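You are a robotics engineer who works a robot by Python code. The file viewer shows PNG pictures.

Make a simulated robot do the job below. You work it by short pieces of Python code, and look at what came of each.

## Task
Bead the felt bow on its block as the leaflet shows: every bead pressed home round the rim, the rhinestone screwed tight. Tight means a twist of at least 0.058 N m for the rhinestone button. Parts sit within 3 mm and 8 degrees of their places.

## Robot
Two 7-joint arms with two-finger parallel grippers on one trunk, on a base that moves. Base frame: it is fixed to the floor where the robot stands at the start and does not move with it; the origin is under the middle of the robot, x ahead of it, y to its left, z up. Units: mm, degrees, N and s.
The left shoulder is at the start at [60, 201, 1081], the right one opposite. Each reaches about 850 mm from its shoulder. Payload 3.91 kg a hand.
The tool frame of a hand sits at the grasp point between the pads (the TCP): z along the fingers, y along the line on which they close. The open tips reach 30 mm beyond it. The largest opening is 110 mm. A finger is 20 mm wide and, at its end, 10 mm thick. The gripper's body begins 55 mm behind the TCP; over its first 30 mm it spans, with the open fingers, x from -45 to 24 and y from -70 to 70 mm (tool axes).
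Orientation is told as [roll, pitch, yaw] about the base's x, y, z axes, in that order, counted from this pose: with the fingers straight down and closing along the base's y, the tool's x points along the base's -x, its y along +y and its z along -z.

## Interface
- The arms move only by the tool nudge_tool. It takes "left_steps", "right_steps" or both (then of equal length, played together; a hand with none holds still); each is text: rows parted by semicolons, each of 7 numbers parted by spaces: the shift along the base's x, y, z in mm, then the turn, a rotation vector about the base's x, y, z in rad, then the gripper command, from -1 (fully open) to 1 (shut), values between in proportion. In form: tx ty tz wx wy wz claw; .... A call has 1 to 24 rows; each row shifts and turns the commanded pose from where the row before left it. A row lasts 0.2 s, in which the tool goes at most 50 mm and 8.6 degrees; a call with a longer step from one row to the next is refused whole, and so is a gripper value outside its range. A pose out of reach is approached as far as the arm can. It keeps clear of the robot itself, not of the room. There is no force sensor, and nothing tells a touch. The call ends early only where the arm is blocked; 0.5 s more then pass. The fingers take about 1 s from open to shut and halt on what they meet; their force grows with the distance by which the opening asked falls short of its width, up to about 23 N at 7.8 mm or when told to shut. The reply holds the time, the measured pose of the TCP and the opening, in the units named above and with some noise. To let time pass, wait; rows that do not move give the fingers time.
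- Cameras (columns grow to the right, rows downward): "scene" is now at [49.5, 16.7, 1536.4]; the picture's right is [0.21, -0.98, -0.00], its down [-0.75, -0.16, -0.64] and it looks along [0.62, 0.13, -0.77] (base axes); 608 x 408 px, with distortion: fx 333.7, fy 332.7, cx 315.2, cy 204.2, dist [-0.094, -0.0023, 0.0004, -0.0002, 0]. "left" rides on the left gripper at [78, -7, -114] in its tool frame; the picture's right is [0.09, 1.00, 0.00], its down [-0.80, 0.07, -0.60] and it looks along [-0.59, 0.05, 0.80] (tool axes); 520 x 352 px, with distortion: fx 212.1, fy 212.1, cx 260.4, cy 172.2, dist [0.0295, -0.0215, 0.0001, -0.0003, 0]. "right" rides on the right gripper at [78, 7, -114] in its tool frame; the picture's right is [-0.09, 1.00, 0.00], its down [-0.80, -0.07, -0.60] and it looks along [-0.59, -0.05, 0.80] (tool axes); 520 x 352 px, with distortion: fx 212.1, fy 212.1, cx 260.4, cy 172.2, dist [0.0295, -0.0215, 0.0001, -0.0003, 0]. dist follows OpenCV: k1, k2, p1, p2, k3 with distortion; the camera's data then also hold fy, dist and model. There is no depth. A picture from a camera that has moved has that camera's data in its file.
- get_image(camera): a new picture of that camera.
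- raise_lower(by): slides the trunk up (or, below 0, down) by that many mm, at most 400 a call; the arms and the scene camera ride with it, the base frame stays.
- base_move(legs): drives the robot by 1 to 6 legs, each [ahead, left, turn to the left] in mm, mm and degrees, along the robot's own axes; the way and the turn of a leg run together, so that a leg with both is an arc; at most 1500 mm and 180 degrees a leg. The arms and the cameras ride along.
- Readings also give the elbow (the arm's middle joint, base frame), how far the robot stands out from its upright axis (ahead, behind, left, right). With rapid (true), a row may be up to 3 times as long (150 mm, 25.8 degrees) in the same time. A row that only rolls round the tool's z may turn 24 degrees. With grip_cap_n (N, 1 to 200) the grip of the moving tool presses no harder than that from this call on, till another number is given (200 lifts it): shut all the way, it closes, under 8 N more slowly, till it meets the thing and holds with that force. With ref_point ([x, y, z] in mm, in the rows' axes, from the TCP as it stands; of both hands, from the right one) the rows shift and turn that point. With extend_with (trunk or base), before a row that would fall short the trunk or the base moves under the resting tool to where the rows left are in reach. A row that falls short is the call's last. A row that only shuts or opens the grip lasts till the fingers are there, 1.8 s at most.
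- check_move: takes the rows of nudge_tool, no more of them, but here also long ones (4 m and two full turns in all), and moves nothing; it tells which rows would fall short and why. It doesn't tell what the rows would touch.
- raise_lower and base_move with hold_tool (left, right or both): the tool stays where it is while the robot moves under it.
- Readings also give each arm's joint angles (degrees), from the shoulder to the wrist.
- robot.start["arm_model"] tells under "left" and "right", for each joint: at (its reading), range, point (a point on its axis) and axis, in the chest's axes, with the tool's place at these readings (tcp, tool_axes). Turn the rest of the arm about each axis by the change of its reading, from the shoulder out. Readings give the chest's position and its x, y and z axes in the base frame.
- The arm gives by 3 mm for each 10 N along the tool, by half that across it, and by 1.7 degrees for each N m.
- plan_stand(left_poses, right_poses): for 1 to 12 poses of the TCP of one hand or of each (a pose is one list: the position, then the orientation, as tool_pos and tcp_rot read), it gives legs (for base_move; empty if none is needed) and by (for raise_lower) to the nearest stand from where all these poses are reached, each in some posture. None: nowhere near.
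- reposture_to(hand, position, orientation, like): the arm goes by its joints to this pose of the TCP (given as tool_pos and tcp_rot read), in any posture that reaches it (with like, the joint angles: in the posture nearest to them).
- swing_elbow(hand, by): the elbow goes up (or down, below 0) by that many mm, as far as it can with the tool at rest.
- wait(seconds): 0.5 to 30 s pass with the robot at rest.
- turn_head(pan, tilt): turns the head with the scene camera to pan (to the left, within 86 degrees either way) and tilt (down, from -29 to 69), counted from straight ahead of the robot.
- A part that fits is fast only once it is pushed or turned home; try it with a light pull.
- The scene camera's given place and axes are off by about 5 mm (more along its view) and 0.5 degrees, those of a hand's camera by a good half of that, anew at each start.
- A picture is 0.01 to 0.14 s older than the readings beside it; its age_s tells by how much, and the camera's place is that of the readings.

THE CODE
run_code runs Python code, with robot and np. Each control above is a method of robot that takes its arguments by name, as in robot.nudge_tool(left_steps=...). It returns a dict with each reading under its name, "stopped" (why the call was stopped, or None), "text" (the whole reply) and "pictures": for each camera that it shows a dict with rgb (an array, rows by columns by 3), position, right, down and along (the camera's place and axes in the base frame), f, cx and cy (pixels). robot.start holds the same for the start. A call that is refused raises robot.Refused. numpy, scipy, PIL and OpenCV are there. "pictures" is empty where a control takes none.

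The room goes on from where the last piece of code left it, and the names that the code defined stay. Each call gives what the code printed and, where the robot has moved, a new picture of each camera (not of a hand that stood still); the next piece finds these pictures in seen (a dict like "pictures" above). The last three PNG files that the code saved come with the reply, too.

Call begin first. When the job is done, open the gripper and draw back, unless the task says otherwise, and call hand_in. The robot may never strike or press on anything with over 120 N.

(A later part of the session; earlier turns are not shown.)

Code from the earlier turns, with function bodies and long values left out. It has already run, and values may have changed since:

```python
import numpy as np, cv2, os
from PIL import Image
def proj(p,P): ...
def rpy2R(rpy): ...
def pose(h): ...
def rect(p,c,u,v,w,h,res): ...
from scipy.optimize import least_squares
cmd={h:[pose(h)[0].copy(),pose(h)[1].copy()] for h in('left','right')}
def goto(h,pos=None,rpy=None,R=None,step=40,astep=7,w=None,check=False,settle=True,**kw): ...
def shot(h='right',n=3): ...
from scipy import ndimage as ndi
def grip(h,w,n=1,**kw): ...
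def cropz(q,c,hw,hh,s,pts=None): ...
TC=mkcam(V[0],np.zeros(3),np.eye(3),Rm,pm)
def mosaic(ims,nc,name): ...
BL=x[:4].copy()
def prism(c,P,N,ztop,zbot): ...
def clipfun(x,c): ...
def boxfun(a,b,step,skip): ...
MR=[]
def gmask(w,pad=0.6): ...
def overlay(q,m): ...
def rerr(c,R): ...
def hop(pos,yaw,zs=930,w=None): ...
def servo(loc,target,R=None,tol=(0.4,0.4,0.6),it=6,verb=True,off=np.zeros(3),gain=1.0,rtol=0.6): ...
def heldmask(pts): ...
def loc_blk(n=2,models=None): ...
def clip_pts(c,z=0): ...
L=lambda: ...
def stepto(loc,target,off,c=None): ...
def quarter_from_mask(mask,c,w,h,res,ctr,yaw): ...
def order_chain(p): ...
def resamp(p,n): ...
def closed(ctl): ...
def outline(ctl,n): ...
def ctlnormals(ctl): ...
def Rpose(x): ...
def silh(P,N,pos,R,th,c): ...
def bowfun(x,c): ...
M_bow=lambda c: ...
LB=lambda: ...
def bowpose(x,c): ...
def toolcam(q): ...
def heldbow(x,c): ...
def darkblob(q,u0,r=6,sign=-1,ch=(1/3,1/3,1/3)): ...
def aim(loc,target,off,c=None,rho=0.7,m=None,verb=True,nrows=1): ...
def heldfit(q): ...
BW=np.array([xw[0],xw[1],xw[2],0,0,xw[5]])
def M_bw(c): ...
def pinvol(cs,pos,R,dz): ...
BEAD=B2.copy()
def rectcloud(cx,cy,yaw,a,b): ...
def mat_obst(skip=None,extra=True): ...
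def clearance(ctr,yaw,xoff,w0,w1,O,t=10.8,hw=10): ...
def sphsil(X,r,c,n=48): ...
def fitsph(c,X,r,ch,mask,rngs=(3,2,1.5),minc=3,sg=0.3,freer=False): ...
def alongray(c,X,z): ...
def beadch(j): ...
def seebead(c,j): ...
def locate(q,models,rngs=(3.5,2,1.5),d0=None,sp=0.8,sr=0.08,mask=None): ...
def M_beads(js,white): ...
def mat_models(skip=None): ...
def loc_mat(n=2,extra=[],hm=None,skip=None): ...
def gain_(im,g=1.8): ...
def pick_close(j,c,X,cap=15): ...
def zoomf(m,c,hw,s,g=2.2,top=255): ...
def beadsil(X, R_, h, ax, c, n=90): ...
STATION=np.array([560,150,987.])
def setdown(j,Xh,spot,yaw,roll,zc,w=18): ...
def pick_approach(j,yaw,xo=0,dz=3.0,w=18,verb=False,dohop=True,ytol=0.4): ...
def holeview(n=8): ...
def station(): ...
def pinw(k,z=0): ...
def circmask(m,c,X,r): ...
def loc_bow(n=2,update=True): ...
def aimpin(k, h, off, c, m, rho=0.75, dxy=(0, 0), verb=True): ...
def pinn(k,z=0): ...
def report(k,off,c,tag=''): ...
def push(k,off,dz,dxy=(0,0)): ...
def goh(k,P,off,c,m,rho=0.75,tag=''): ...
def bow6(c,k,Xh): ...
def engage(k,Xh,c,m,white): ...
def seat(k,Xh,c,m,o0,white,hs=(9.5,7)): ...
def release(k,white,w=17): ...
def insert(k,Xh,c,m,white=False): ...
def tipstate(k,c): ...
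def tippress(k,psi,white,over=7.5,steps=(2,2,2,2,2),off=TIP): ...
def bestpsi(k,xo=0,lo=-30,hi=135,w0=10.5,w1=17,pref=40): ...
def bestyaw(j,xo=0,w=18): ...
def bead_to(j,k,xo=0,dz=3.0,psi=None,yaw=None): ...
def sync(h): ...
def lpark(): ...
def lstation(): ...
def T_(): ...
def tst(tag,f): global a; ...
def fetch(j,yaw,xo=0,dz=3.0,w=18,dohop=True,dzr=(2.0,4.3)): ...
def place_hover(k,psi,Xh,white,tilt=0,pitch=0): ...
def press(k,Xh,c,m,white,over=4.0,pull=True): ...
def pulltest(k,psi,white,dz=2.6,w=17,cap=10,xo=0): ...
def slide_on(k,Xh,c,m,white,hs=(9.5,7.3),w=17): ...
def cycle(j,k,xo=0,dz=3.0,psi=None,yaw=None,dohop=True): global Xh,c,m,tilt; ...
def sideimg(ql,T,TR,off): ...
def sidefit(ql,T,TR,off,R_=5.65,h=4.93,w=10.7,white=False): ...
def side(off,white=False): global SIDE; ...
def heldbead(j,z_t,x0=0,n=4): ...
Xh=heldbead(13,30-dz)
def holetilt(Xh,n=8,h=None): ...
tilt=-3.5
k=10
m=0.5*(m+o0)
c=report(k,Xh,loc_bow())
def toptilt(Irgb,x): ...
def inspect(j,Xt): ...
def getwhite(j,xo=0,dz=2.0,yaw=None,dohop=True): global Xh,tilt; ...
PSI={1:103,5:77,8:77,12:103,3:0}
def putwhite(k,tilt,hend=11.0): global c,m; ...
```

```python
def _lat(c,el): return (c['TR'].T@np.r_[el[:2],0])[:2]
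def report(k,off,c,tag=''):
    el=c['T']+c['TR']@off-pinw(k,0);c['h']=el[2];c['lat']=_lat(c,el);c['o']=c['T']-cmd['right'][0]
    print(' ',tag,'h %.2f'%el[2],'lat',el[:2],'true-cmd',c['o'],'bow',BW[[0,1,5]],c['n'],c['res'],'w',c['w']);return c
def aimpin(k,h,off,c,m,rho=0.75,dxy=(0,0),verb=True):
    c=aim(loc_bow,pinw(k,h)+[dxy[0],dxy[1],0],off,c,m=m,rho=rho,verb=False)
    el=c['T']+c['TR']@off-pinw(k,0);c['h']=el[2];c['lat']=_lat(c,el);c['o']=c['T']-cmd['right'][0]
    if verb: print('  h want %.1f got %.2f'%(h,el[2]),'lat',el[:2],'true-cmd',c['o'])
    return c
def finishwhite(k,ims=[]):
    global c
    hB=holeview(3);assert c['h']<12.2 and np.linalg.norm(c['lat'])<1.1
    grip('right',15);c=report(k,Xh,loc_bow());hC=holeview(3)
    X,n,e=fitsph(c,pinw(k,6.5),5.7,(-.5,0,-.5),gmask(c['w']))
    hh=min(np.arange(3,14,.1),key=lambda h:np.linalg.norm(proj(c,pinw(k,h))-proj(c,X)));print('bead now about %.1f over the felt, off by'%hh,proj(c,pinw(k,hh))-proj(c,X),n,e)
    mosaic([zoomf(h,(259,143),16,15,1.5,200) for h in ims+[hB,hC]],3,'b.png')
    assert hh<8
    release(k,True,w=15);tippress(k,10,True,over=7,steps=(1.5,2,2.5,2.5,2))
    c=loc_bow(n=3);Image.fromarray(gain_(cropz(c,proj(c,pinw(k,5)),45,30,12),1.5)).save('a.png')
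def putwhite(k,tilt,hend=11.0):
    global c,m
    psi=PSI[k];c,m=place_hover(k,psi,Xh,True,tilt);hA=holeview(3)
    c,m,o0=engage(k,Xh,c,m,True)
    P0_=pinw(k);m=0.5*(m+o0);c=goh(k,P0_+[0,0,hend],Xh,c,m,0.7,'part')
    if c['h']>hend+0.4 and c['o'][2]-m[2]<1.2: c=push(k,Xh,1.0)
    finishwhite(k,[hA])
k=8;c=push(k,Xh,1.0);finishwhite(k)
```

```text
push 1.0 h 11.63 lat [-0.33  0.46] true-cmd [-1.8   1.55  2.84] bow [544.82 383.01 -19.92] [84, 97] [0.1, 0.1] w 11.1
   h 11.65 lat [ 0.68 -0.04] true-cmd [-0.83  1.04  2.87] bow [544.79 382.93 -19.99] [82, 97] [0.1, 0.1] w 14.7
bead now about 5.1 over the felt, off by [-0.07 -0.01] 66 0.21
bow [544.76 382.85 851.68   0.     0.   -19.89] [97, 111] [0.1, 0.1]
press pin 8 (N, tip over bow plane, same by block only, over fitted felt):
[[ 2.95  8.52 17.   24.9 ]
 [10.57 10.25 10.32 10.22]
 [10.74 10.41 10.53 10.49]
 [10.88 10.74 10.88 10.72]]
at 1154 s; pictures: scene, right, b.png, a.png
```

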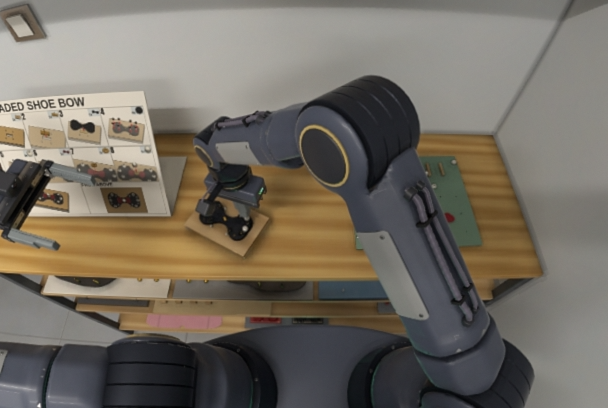

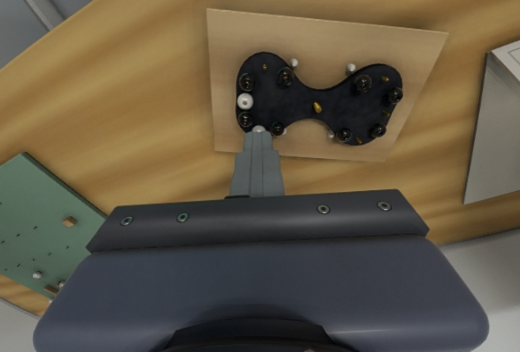

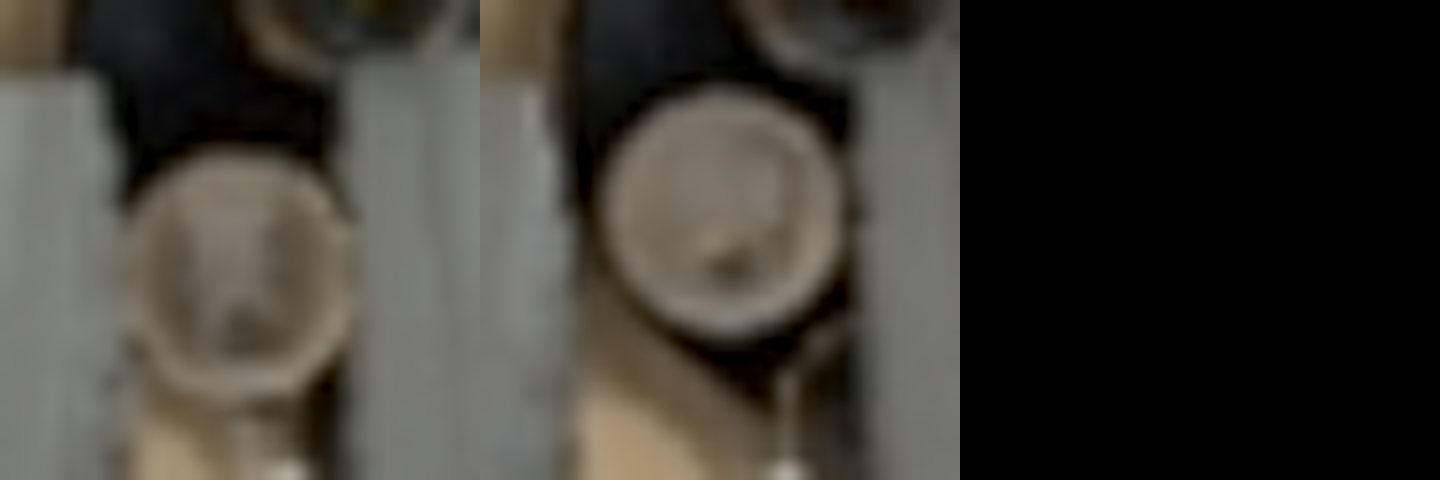

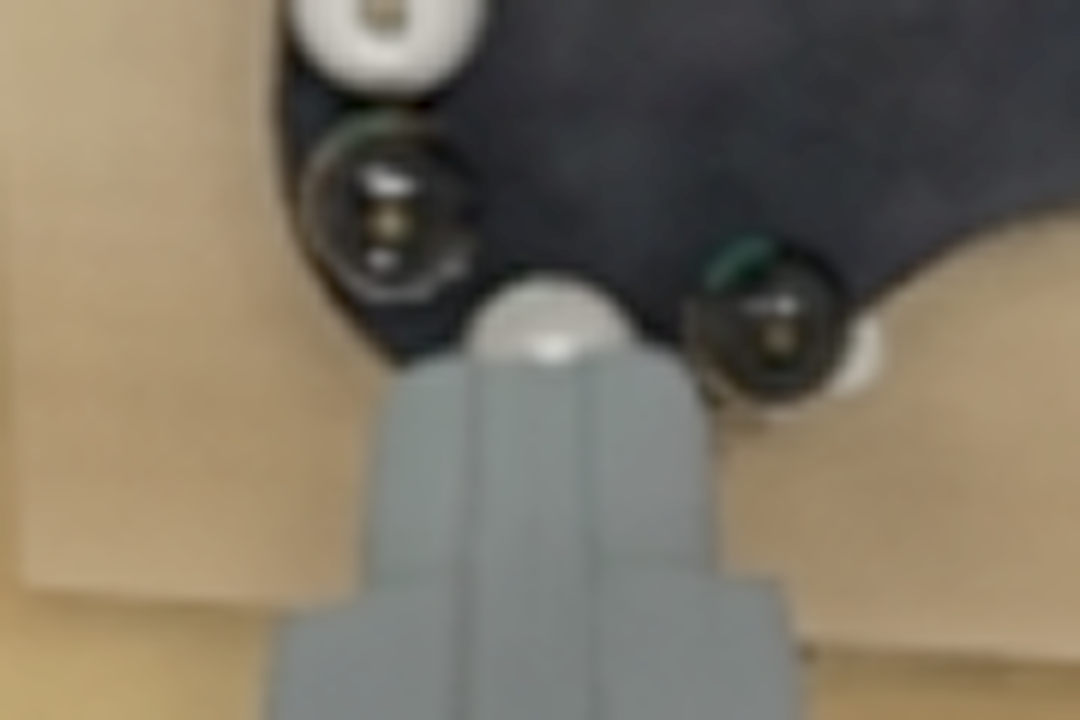

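```python
PRS={1:13,12:13,5:-13,8:-13,3:0,10:0}
_=tippress(8,PRS[8],True,over=6.5,steps=(2,2.5,2.5,2))
def finishwhite(k,ims=[]):
    global c
    hB=holeview(3);assert c['h']<12.4 and np.linalg.norm(c['lat'])<1.1
    grip('right',15);c=report(k,Xh,loc_bow());hC=holeview(3)
    X,n,e=fitsph(c,pinw(k,6.5),5.7,(-.5,0,-.5),gmask(c['w']))
    hh=min(np.arange(3,14,.1),key=lambda h:np.linalg.norm(proj(c,pinw(k,h))-proj(c,X)));print('bead now about %.1f over the felt, off by'%hh,proj(c,pinw(k,hh))-proj(c,X),n,e)
    mosaic([zoomf(h,(259,143),16,15,1.5,200) for h in ims+[hB,hC]],3,'a.png')
    assert hh<8
    release(k,True,w=15);tippress(k,PRS[k],True,over=7,steps=(1.5,2,2.5,2.5,2))
getwhite(11)
```

```text
press pin 8 (N, tip over bow plane, same by block only, over fitted felt):
[[ 3.51 11.48 19.44 25.78]
 [10.42 10.33 10.24 10.17]
 [10.61 10.53 10.49 10.44]
 [10.85 10.9  10.97 11.  ]]
== bead 11 pick yaw 26 clear 4.5
bead seen - stored [ 0.04 -0.1   0.  ] 71 0.05 rot [0.36 0.22 0.28] [88, 251, 49] [0.2, 0.1, 0.3]
   bead in tool - wanted [ 0.07 -0.08  0.05] 72 0.06 tries 1 seen-stored [-0.01 -0.    0.  ]
  closed: w 10.5 bead was at [-0.33 -0.03 28.05] its old place now [-0.64 -0.16 28.21]
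side: tilt -13.8, centre over tips 2.41 [-3.25 -3.12] [ -2.38  -0.77 -13.81   5.82   5.1    0.6  110.25  53.72] rms 7.8 el -0.5 w 10.5
  top-edge tilt [13.63 -0.11  0.05]
held bead [-1.1   0.04 27.59] 38 0.0 w 10.5
before grip [-0.64 -0.16 28.21]
  hole roll/pitch [ -8.58 -13.05]
RESULT [-1.1   0.04 27.59] tilt -8.57837689776009
at 1192 s; pictures: scene, right, left, b.png
```

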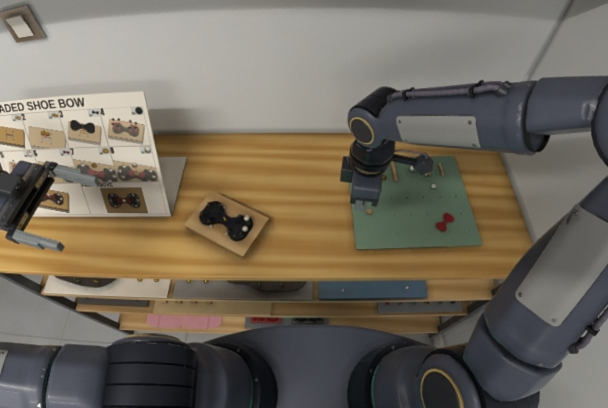

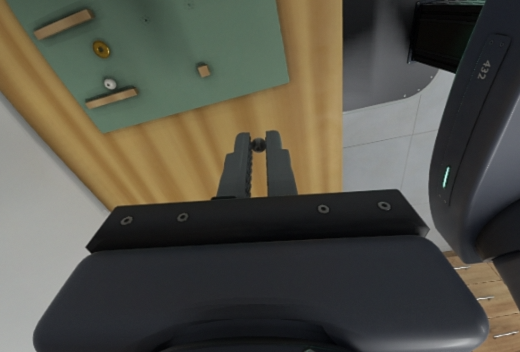

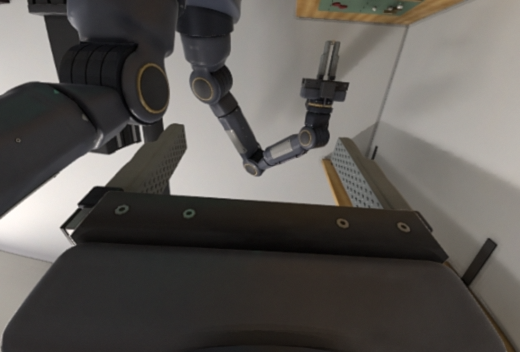

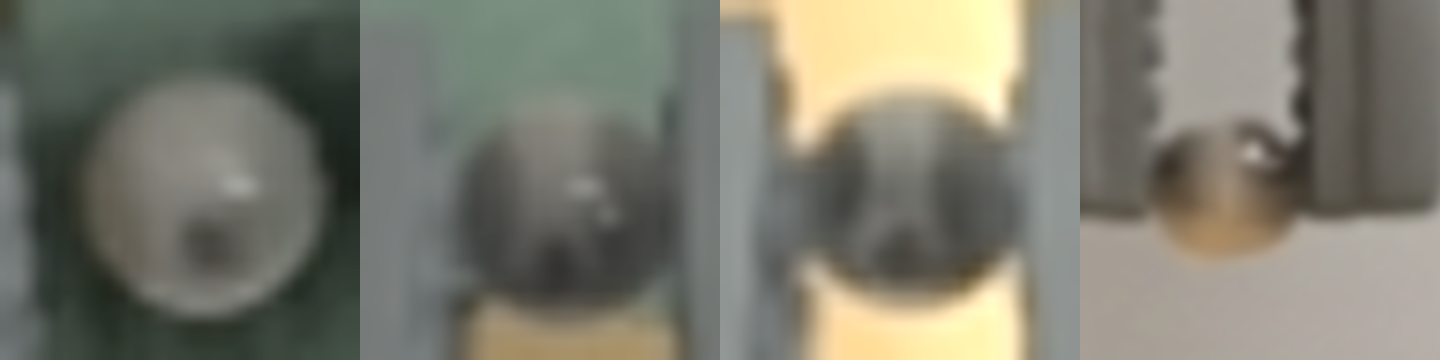

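```python
putwhite(12,-8);getwhite(10)
```

```text
rot [-0.06  0.08 -0.04]
  h want 15.6 got 15.92 lat [ 0.82 -0.49] true-cmd [-2.99 -1.16  1.51]
  h want 14.6 got 13.06 lat [0.44 0.3 ] true-cmd [-2.59 -0.76 -0.06]
  enter h 12.20 lat [0.32 0.18] true-cmd [-2.37 -0.69 -0.01] bow [545.1  382.32 -19.68] [81, 102] [0.1, 0.1] w 10.5
  part h 11.39 lat [0.62 0.34] true-cmd [-1.64 -0.32  0.52] bow [545.31 382.42 -19.64] [82, 101] [0.1, 0.11] w 10.5
   h 10.74 lat [0.34 0.75] true-cmd [-1.62 -0.33 -0.13] bow [545.38 382.21 -19.25] [75, 98] [0.1, 0.09] w 14.7
bead now about 5.8 over the felt, off by [0.81 0.22] 66 0.2
bow [545.44 382.18 851.68   0.     0.   -19.16] [90, 109] [0.1, 0.1]
press pin 12 (N, tip over bow plane, same by block only, over fitted felt):
[[ 1.87  7.81 15.77 23.49]
 [10.32 10.12 10.03  9.87]
 [10.44 10.24 10.05  9.92]
 [10.66 10.54 10.81 10.82]]
== bead 10 pick yaw 26 clear 4.5
bead seen - stored [0.02 0.03 0.  ] 72 0.06 rot [0.12 0.03 0.24] [73, 125, 24] [0.12, 0.1, 0.21]
   bead in tool - wanted [ 0.07 -0.16  0.2 ] 72 0.05 tries 3 seen-stored [-0.01  0.12  0.  ]
  closed: w 10.6 bead was at [-0.33 -0.11 28.2 ] its old place now [-0.55 -0.28 28.31]
side: tilt -10.3, centre over tips 1.79 [-5.12 -5.  ] [ -0.96  -3.28 -10.29   5.82   5.07   0.54 103.74  52.23] rms 6.6 el -0.8 w 11.4
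  top-edge tilt [-5.46  0.14  0.11]
held bead [-0.67  0.02 28.21] 45 0.01 w 11.4
before grip [-0.55 -0.28 28.31]
  hole roll/pitch [ -3.89 -12.37]
RESULT [-0.67  0.02 28.21] tilt -5.4551924392499815
at 1251 s; pictures: scene, right, left, a.png, b.png
```

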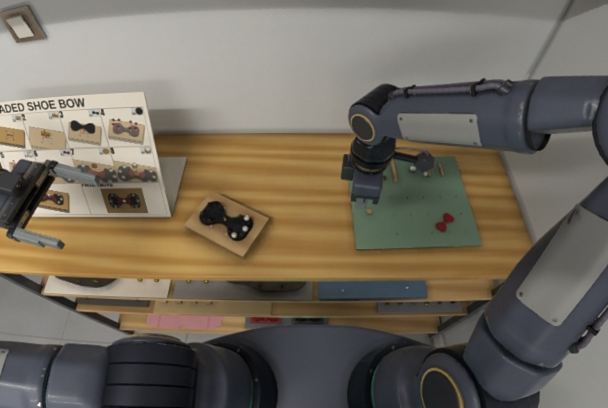

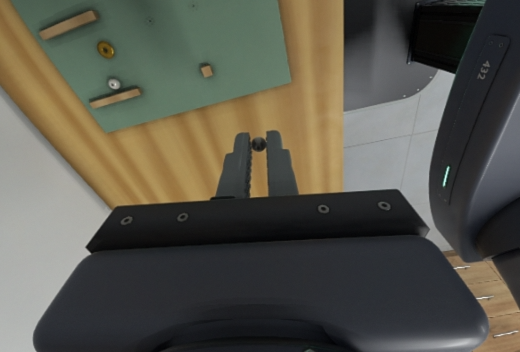

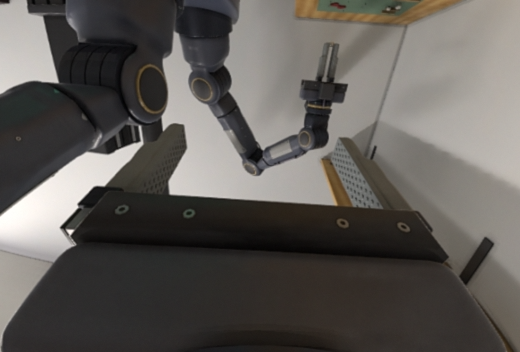

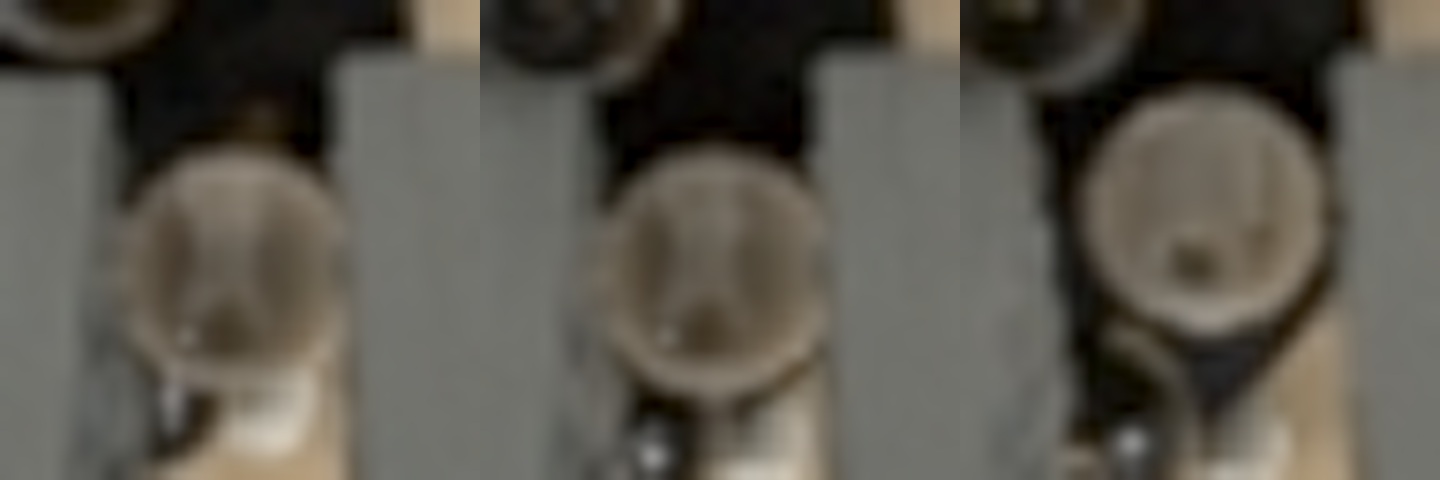

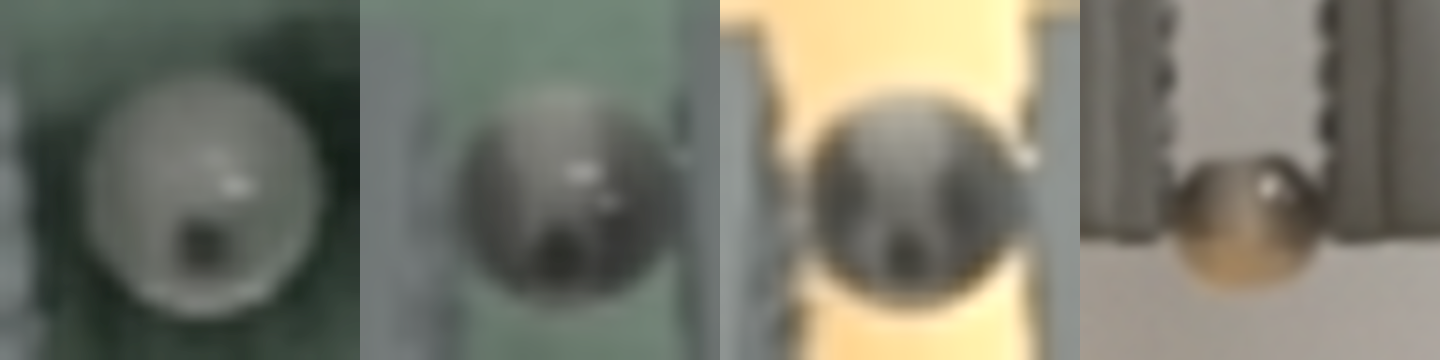

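```python
putwhite(5,-4)
print(bestyaw(8,-1.3),bestyaw(8,-2))
getwhite(8,xo=-1.3)
```

```text
rot [-0.1   0.3   0.08]
  h want 15.6 got 15.44 lat [-0.18  0.24] true-cmd [-1.4  -0.86 -3.67]
  h want 14.6 got 14.64 lat [0.77 0.36] true-cmd [-0.59 -0.61 -3.61]
  h want 15.8 got 15.70 lat [-0.25  0.27] true-cmd [-0.96 -0.44 -3.7 ]
  enter h 12.76 lat [0.75 0.37] true-cmd [-0.17 -0.05 -3.23] bow [545.97 382.5  -19.5 ] [93, 100] [0.11, 0.21] w 11.4
  part h 11.81 lat [ 0.51 -0.55] true-cmd [ 0.21 -0.8  -2.54] bow [546.04 382.46 -19.39] [98, 99] [0.11, 0.2] w 11.4
  push 1.0 h 11.54 lat [ 0.48 -0.4 ] true-cmd [ 0.06 -0.69 -1.82] bow [546.02 382.45 -19.43] [97, 96] [0.1, 0.2] w 11.5
   h 10.61 lat [ 2.62 -0.59] true-cmd [-0.13 -0.19 -2.74] bow [544.61 383.18 -18.12] [99, 96] [0.1, 0.22] w 14.5
bead now about 5.8 over the felt, off by [1.02 0.13] 55 0.16
bow [544.68 383.34 851.68   0.     0.   -18.15] [98, 100] [0.1, 0.19]
press pin 5 (N, tip over bow plane, same by block only, over fitted felt):
[[ 2.95  9.15 17.1  25.33]
 [10.38 10.26 10.17 10.17]
 [10.41 10.34 10.26 10.29]
 [10.58 10.62 10.57 10.37]]
(np.float64(2.2101165762438164), 100) (np.float64(2.909844136647651), 100)
== bead 8 pick yaw 100 clear 2.2
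bead seen - stored [ 0.01 -0.45  0.  ] 72 0.06 rot [-0.26  0.16  0.24] [98, 163] [0.19, 0.2]
   bead in tool - wanted [-0.25 -0.35  0.35] 67 0.13 tries 10 seen-stored [-0.03 -0.6   0.  ]
  closed: w 11.4 bead was at [-1.95 -0.3  28.35] its old place now [-1.18 -0.25 28.44]
side: tilt -3.4, centre over tips 1.11 [-2.88 -2.88] [ -1.62  -1.76  -3.42   5.79   5.07   0.75 104.18  65.61] rms 7.8 el -1.7 w 11.4
  top-edge tilt [-3.78  0.28 -0.13]
held bead [-2.37  0.03 28.89] 44 0.08 w 11.4
before grip [-1.18 -0.25 28.44]
  hole roll/pitch [  5.57 -11.21]
RESULT [-2.37  0.03 28.89] tilt -3.42473809802378
at 1319 s; pictures: scene, right, left, a.png, b.png
```

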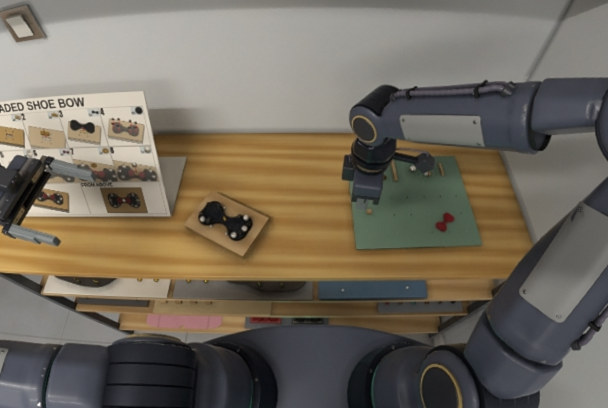

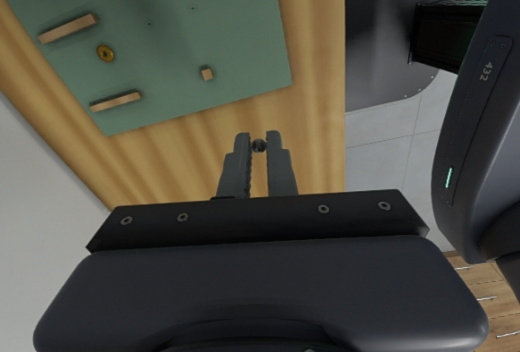

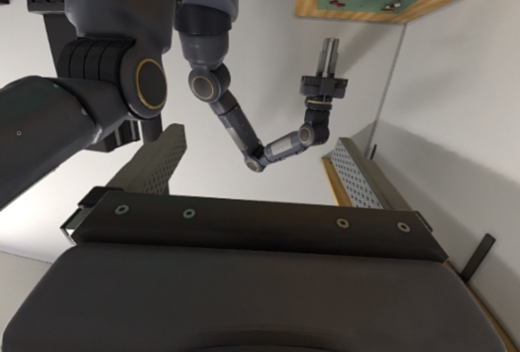

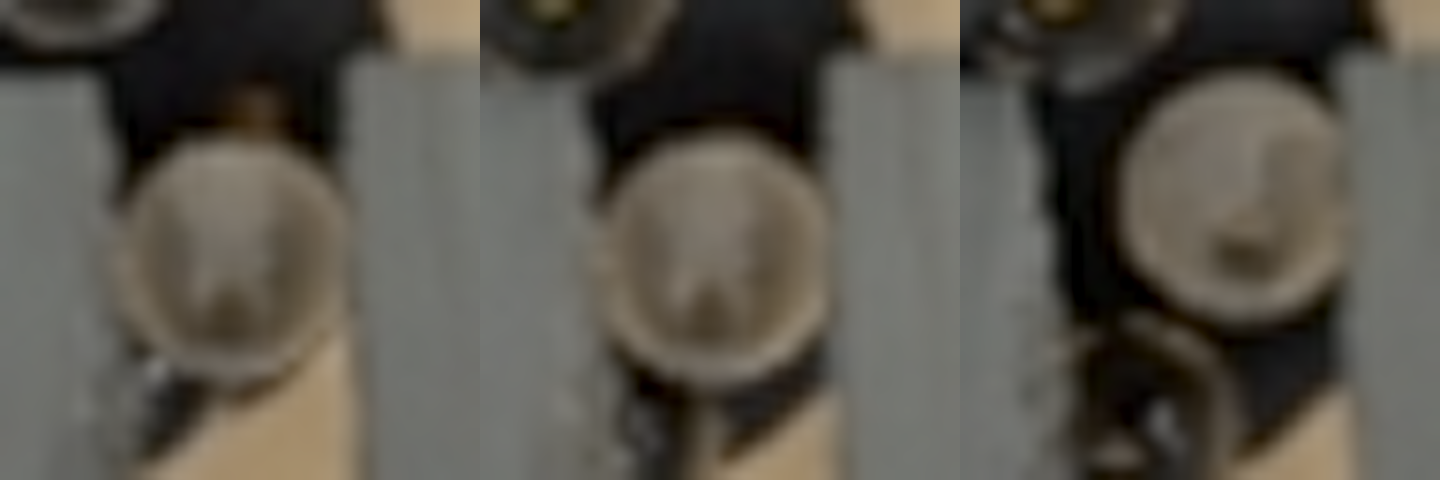

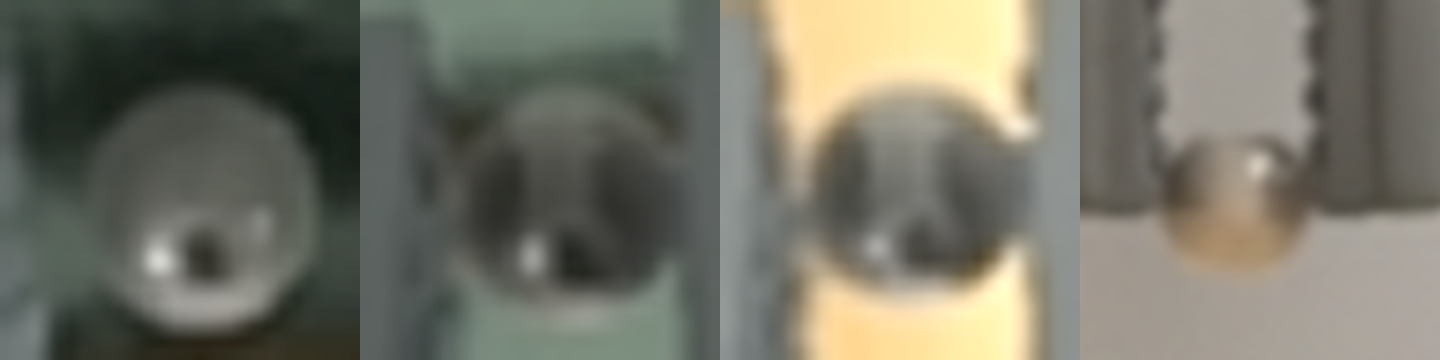

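```python
putwhite(1,0)
print([(xo,bestyaw(9,xo,17)) for xo in(4.5,5,5.5,6,6.5)])
R=rpy2R([0,0,100]);off=np.array([-0.4+5.5,0.05,27.5])
hop(BEAD[9]-R@off+[0,0,22],100,w=17);c=loc_mat(n=4,skip=9);X,n,e=seebead(c,9);print(X,BEAD[9],n,e,c['n'],c['res'])
Image.fromarray(gain_(cropz(c,proj(c,X),40,30,14,pts=np.r_[proj(c,sphsil(X,5.75,c,16)[0]),proj(c,MR[2][0])]),1.3)).save('b.png')
```

```text
rot [-0.06  0.41 -0.08]
  h want 15.6 got 15.90 lat [ 0.97 -0.21] true-cmd [-0.24 -0.21  1.17]
  h want 14.6 got 14.14 lat [-1.14  0.51] true-cmd [-1.57  0.19  0.68]
  h want 15.8 got 16.59 lat [ 0.08 -0.27] true-cmd [-1.39 -0.1   1.53]
  enter h 12.02 lat [-0.13 -0.02] true-cmd [-1.44 -0.12  1.18] bow [544.97 383.87 -18.76] [78, 97] [0.1, 0.1] w 11.4
  part h 12.01 lat [-0.12 -0.03] true-cmd [-1.54 -0.14  2.24] bow [544.96 383.86 -18.75] [77, 97] [0.1, 0.11] w 11.4
  push 1.0 h 11.96 lat [-0.11 -0.02] true-cmd [-1.52 -0.11  3.19] bow [544.97 383.88 -18.75] [77, 97] [0.1, 0.19] w 11.4
   h 11.48 lat [ 0.74 -0.04] true-cmd [-0.92  0.22  2.71] bow [544.64 383.89 -18.34] [79, 98] [0.1, 0.11] w 20.4
bead now about 5.2 over the felt, off by [-0.09 -0.02] 72 0.14
bow [545.25 383.73 851.68   0.     0.   -19.11] [89, 101] [0.11, 0.1]
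press pin 1 (N, tip over bow plane, same by block only, over fitted felt):
[[ 3.33 10.01 18.21 25.64]
 [10.52 10.54 10.53 10.28]
 [10.64 10.67 10.69 10.41]
 [11.13 11.05 11.08 10.93]]
[(4.5, (np.float64(0.8271227305909663), 102)), (5, (np.float64(1.3271227305909663), 102)), (5.5, (np.float64(1.8271227305909663), 102)), (6, (np.float64(2.3271227305909665), 102)), (6.5, (np.float64(2.8271227305909665), 102))]
[768.79 -88.13 834.47] [768.41 -87.56 834.47] 56 0.08 [86, 110] [0.1, 0.1]
at 1357 s; pictures: scene, right, a.png, b.png
```

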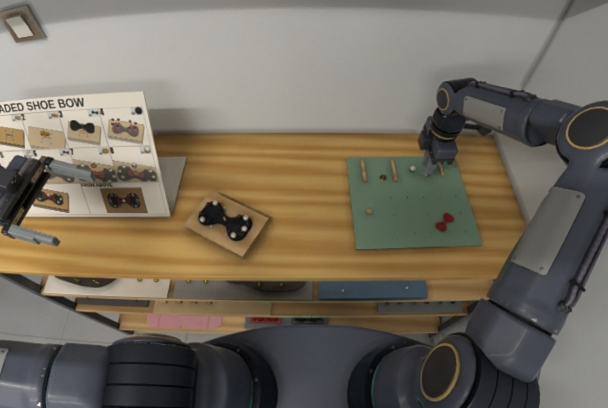

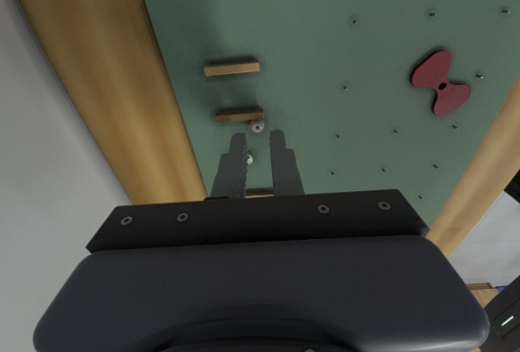

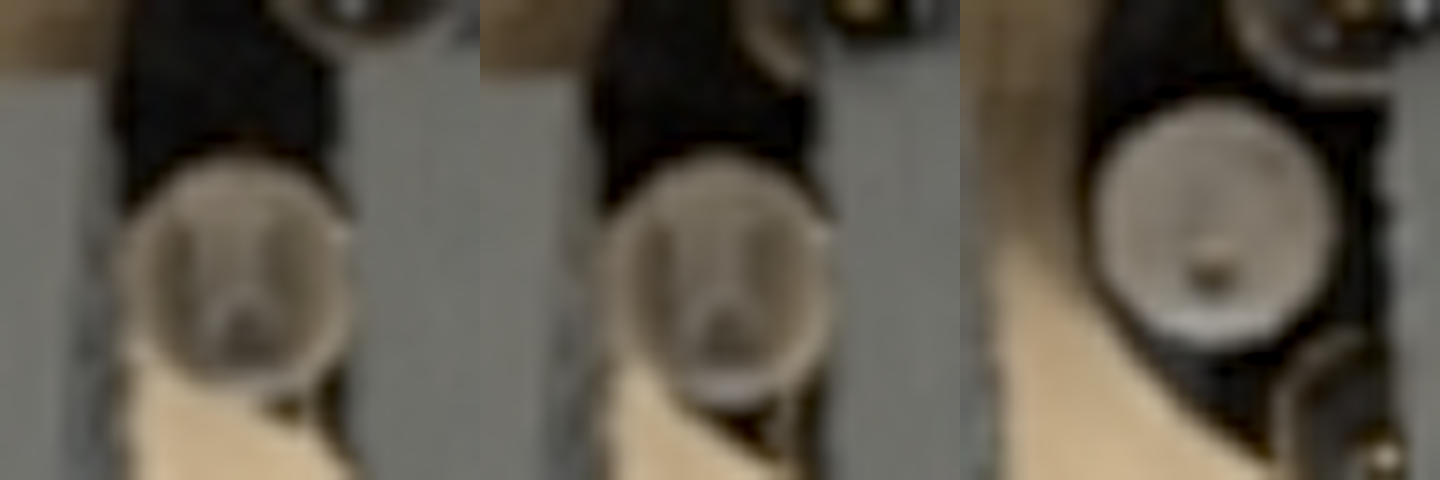

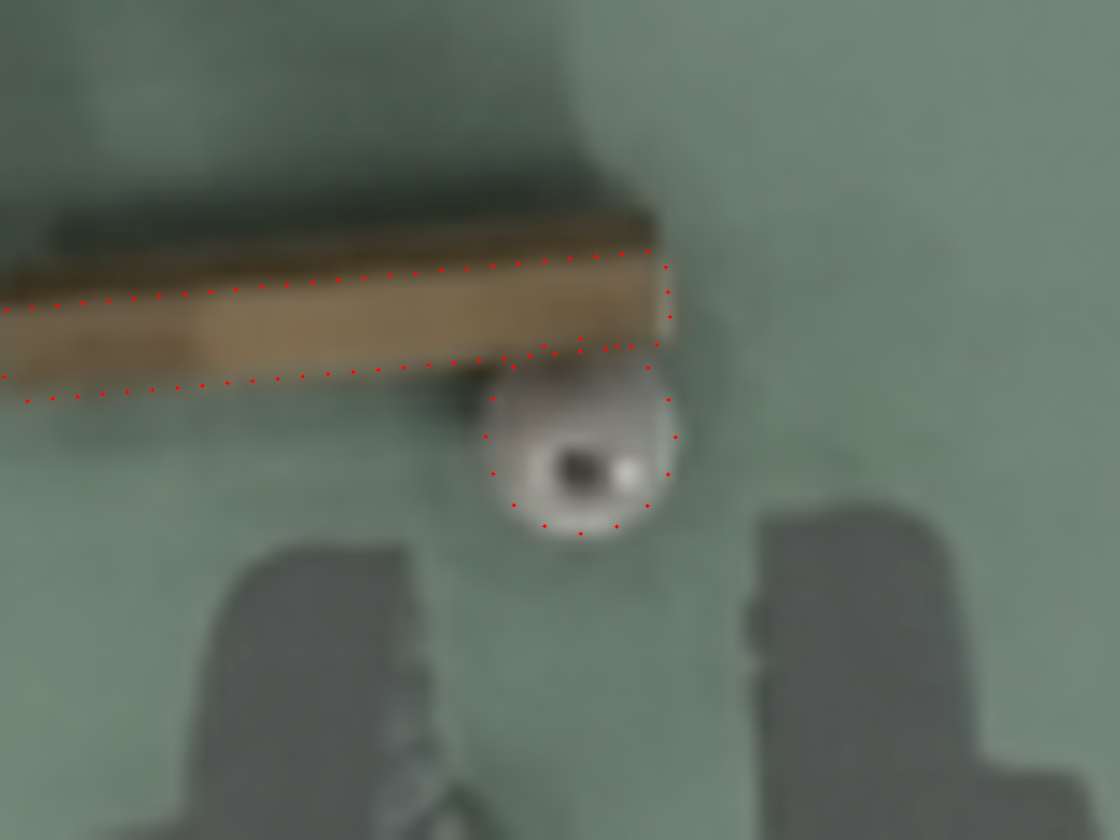

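```python
Xt,ims=fetch(9,101,6.0,2.5,w=17,dzr=(1.6,3.4));Xh,tilt,im2=inspect(9,Xt);mosaic([gain_(i,1.4) for i in ims]+im2,4,'b.png');print('RESULT',Xh,'tilt',tilt)
```

```text
bead seen - stored [ 0.39 -0.43  0.  ] 60 0.08 rot [-0.31  0.07 -0.11] [83, 113] [0.1, 0.2]
   bead in tool - wanted [-0.09  0.36  0.24] 58 0.2 tries 3 seen-stored [ 0.19 -0.25  0.  ]
  closed: w 10.8 bead was at [ 5.51  0.41 27.74] its old place now [ 5.61  0.04 27.69]
side: tilt 3.0, centre over tips 2.20 [-5.25 -5.25] [ -1.91  -3.05   3.02   5.7    5.02   0.66 110.38  28.95] rms 3.2 el -1.4 w 10.8
  top-edge tilt [ 0.22  0.27 -0.06]
held bead [ 5.32  0.04 27.8 ] 42 0.0 w 10.8
before grip [ 5.61  0.04 27.69]
  hole roll/pitch [  3.04 -16.41]
RESULT [ 5.32  0.04 27.8 ] tilt 3.016229607709791
at 1382 s; pictures: scene, right, left, b.png
```

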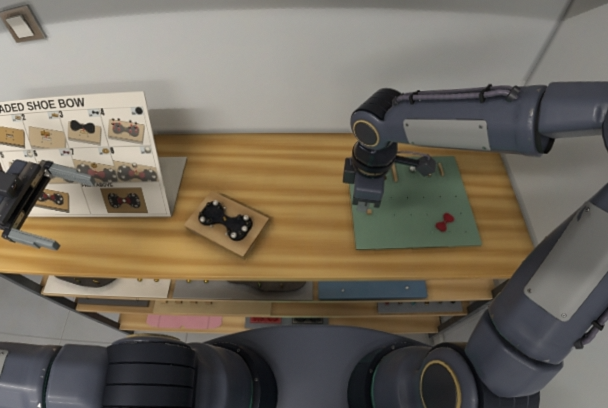

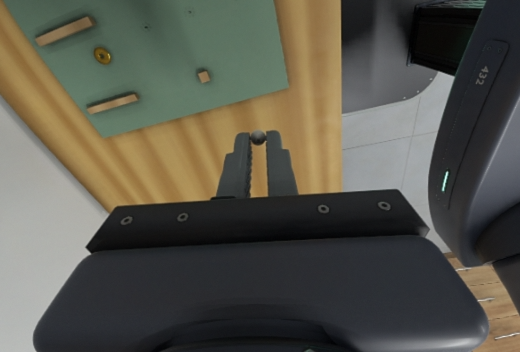

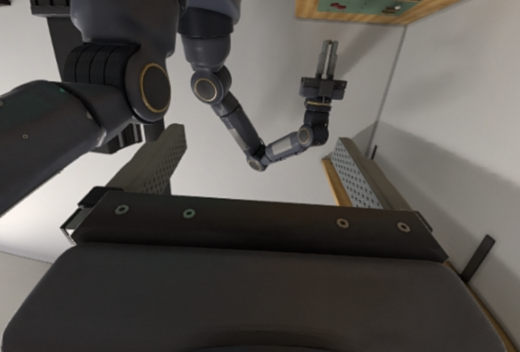

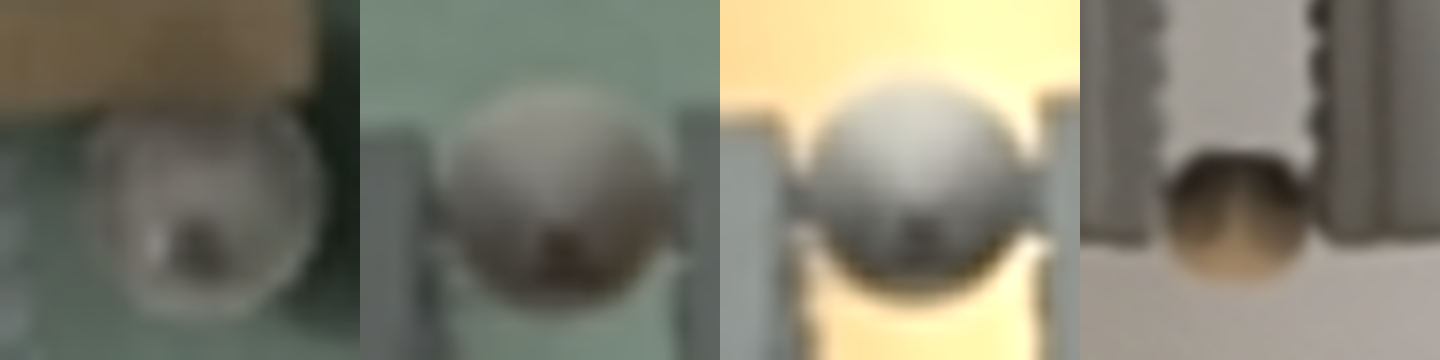

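```python
putwhite(3,2);pulltest(3,0,True,dz=2.0,w=17)
goto('right',[BL[0]+5,BL[1],935],rpy=[0,0,-15],w=110);c=loc_bow(n=5);print(BW)
Image.fromarray(gain_(rect(c,BW[:3]+[0,0,5],-Rpose(BW)[:,1],Rpose(BW)[:,0],150,90,8),1.5)).save('b.png')
```

```text
rot [-0.03  0.27  0.08]
  h want 15.6 got 15.44 lat [-0.19  0.36] true-cmd [0.17 2.96 0.45]
  h want 14.6 got 14.66 lat [-0.   -0.58] true-cmd [0.25 2.48 0.55]
  enter h 12.60 lat [-0.18  0.42] true-cmd [0.   2.84 0.86] bow [544.98 383.72 -18.8 ] [110, 151] [0.1, 0.18] w 10.8
  part h 11.06 lat [-0.21 -0.46] true-cmd [-0.16  2.11  0.84] bow [544.95 383.51 -18.8 ] [111, 147] [0.09, 0.18] w 10.8
   h 10.02 lat [-0.25 -0.48] true-cmd [ 0.    2.36 -0.21] bow [545.04 383.72 -18.85] [109, 150] [0.1, 0.19] w 15.0
bead now about 6.1 over the felt, off by [ 0.41 -0.  ] 67 0.11
bow [545.11 383.64 851.68   0.     0.   -18.86] [114, 156] [0.09, 0.15]
press pin 3 (N, tip over bow plane, same by block only, over fitted felt):
[[ 3.67  9.54 17.17 24.75]
 [10.62 10.4  10.21 10.01]
 [10.79 10.59 10.32 10.12]
 [10.6  10.62 10.73 10.87]]
regrip at h 4.56 [-0.04 -0.39] w 11.3
  push -1.6 h 5.30 lat [-0.02 -0.2 ] true-cmd [-0.3   2.26 -0.32] bow [544.92 383.79 -18.56] [103, 147] [0.09, 0.2] w 11.3
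  push -1.0 h 5.90 lat [-0.2  -0.06] true-cmd [ 0.52  1.82 -0.72] bow [545.38 383.41 -19.15] [104, 147] [0.1, 0.2] w 11.3
  PULL: tool rose 1.73, felt at pin rose 1.72, bow centre rose 0.97
  push 2.3 h 4.65 lat [ 0.16 -0.33] true-cmd [1.31 1.67 0.36] bow [545.28 382.87 -19.02] [106, 148] [0.1, 0.17] w 11.3
bow [545.29 382.81 851.68   0.     0.   -19.  ] [112, 149] [0.09, 0.17]
FAST
[545.31 382.69 851.68   0.     0.   -19.06]
at 1425 s; pictures: scene, right, a.png, b.png
```

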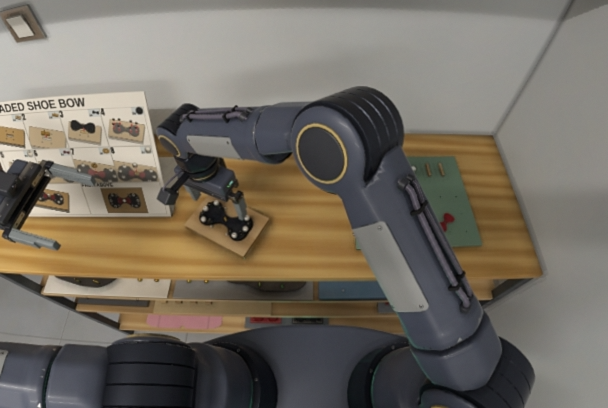

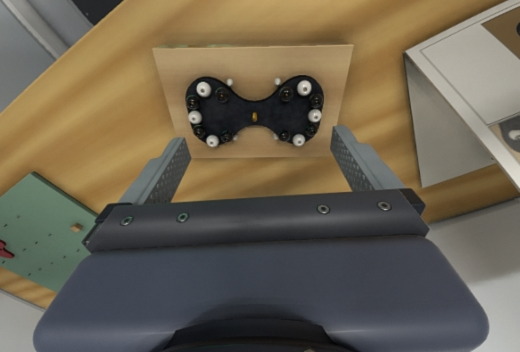

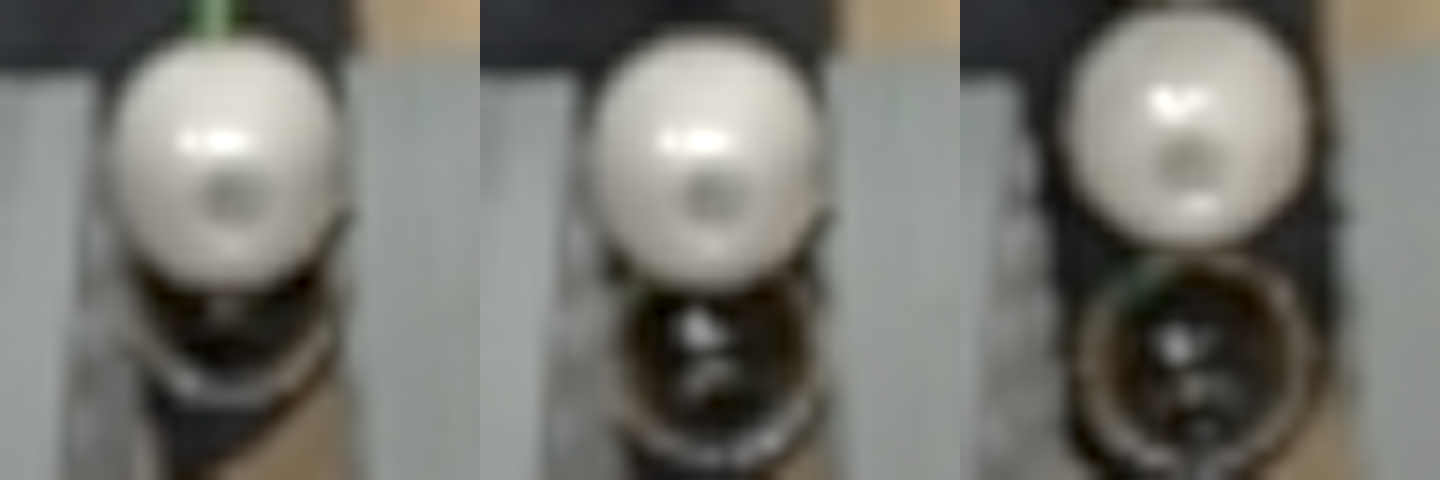

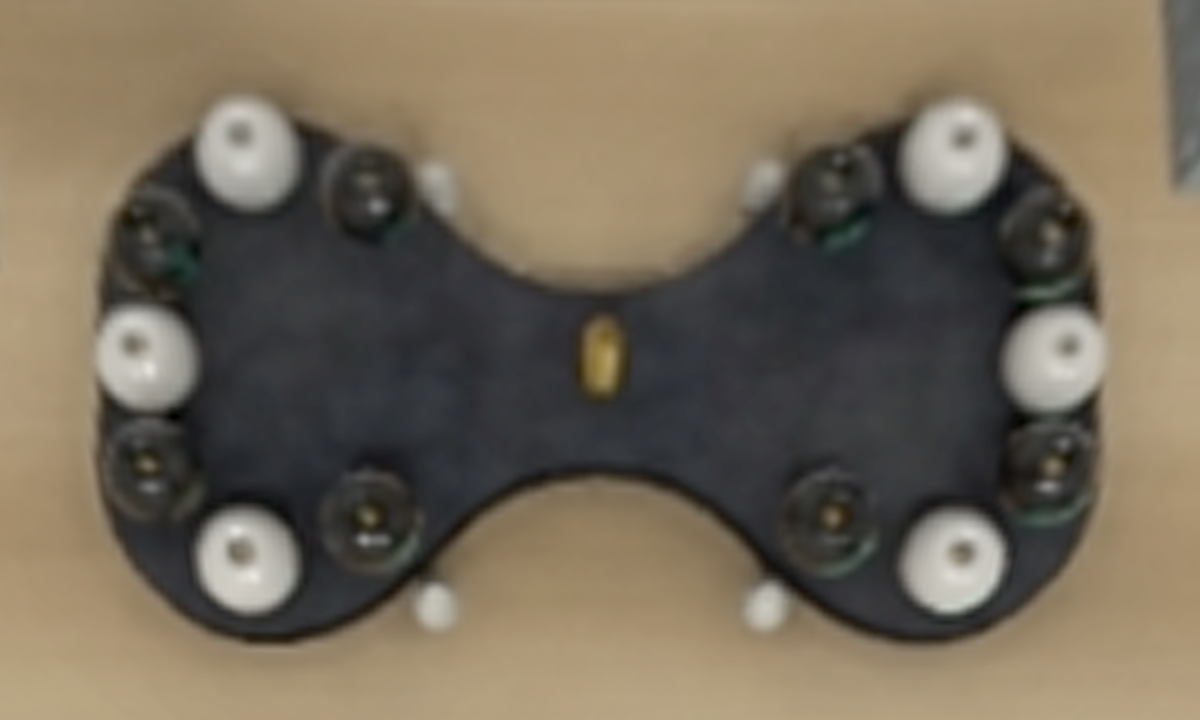

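```python
for kk,xo in((8,7.4),(1,7.4),(12,-7.4),(5,-7.4)):
    print('--- pin',kk);k=kk;im=pulltest(kk,PRS[kk],True,dz=1.8,w=17,cap=8,xo=xo)
Image.fromarray(im).save('a.png')
```

```text
--- pin 8
regrip at h 5.19 [-0.34 -0.12] w 10.9
  push -1.6 h 5.92 lat [ 0.18 -0.2 ] true-cmd [ 0.62  2.38 -0.39] bow [545.75 382.54 -19.68] [95, 106] [0.1, 0.12] w 10.9
  push -1.0 h 8.02 lat [-0.1  -0.02] true-cmd [0.82 1.46 0.7 ] bow [545.62 381.34 -19.  ] [89, 100] [0.26, 0.12] w 10.9
  PULL: tool rose 2.48, felt at pin rose 2.53, bow centre rose 2.10
  push 3.1 h 5.47 lat [ 0.25 -0.19] true-cmd [0.61 1.2  1.24] bow [544.45 381.78 -18.99] [99, 105] [0.1, 0.13] w 10.9
bow [544.32 381.85 851.68   0.     0.   -19.11] [98, 110] [0.1, 0.09]
FAST
--- pin 1
regrip at h 4.58 [-0.68  0.24] w 10.7
  push -1.6 h 5.84 lat [0.83 0.07] true-cmd [ 0.7   3.95 -0.73] bow [544.93 382.5  -19.15] [114, 99] [0.1, 0.1] w 10.7
  PULL: tool rose 1.08, felt at pin rose 0.03, bow centre rose 0.03
  push 1.7 h 4.74 lat [ 0.66 -0.42] true-cmd [ 1.3   3.07 -0.15] bow [545.04 382.43 -19.74] [104, 103] [0.11, 0.11] w 10.7
bow [545.04 382.4  851.68   0.     0.   -19.82] [113, 97] [0.1, 0.1]
NOT FAST
--- pin 12
regrip at h 5.18 [0.25 0.28] w 11.1
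  push -1.6 h 6.56 lat [-0.73 -0.06] true-cmd [-0.51  0.56 -0.66] bow [545.2  382.17 -19.69] [58, 101] [0.09, 0.1] w 11.1
  PULL: tool rose 1.12, felt at pin rose 0.29, bow centre rose 0.22
  push 1.7 h 4.92 lat [-0.04  0.12] true-cmd [ 0.27  1.72 -0.6 ] bow [545.32 382.71 -19.88] [59, 105] [0.08, 0.1] w 11.1
bow [545.5  383.05 851.68   0.     0.   -19.8 ] [67, 110] [0.09, 0.1]
NOT FAST
--- pin 5
regrip at h 4.90 [0.02 0.08] w 10.7
  push -1.6 h 7.06 lat [-0.53  0.61] true-cmd [ 0.64  1.4  -0.52] bow [545.88 382.18 -20.17] [44, 108] [0.1, 0.1] w 10.7
  PULL: tool rose 2.53, felt at pin rose 1.31, bow centre rose 0.75
  push 3.1 h 5.03 lat [-0.16  0.23] true-cmd [1.46 1.68 0.57] bow [545.19 382.76 -19.84] [44, 106] [0.11, 0.1] w 10.7
bow [545.43 382.99 851.68   0.     0.   -20.02] [54, 118] [0.09, 0.1]
NOT FAST
at 1479 s; pictures: scene, right, a.png
```

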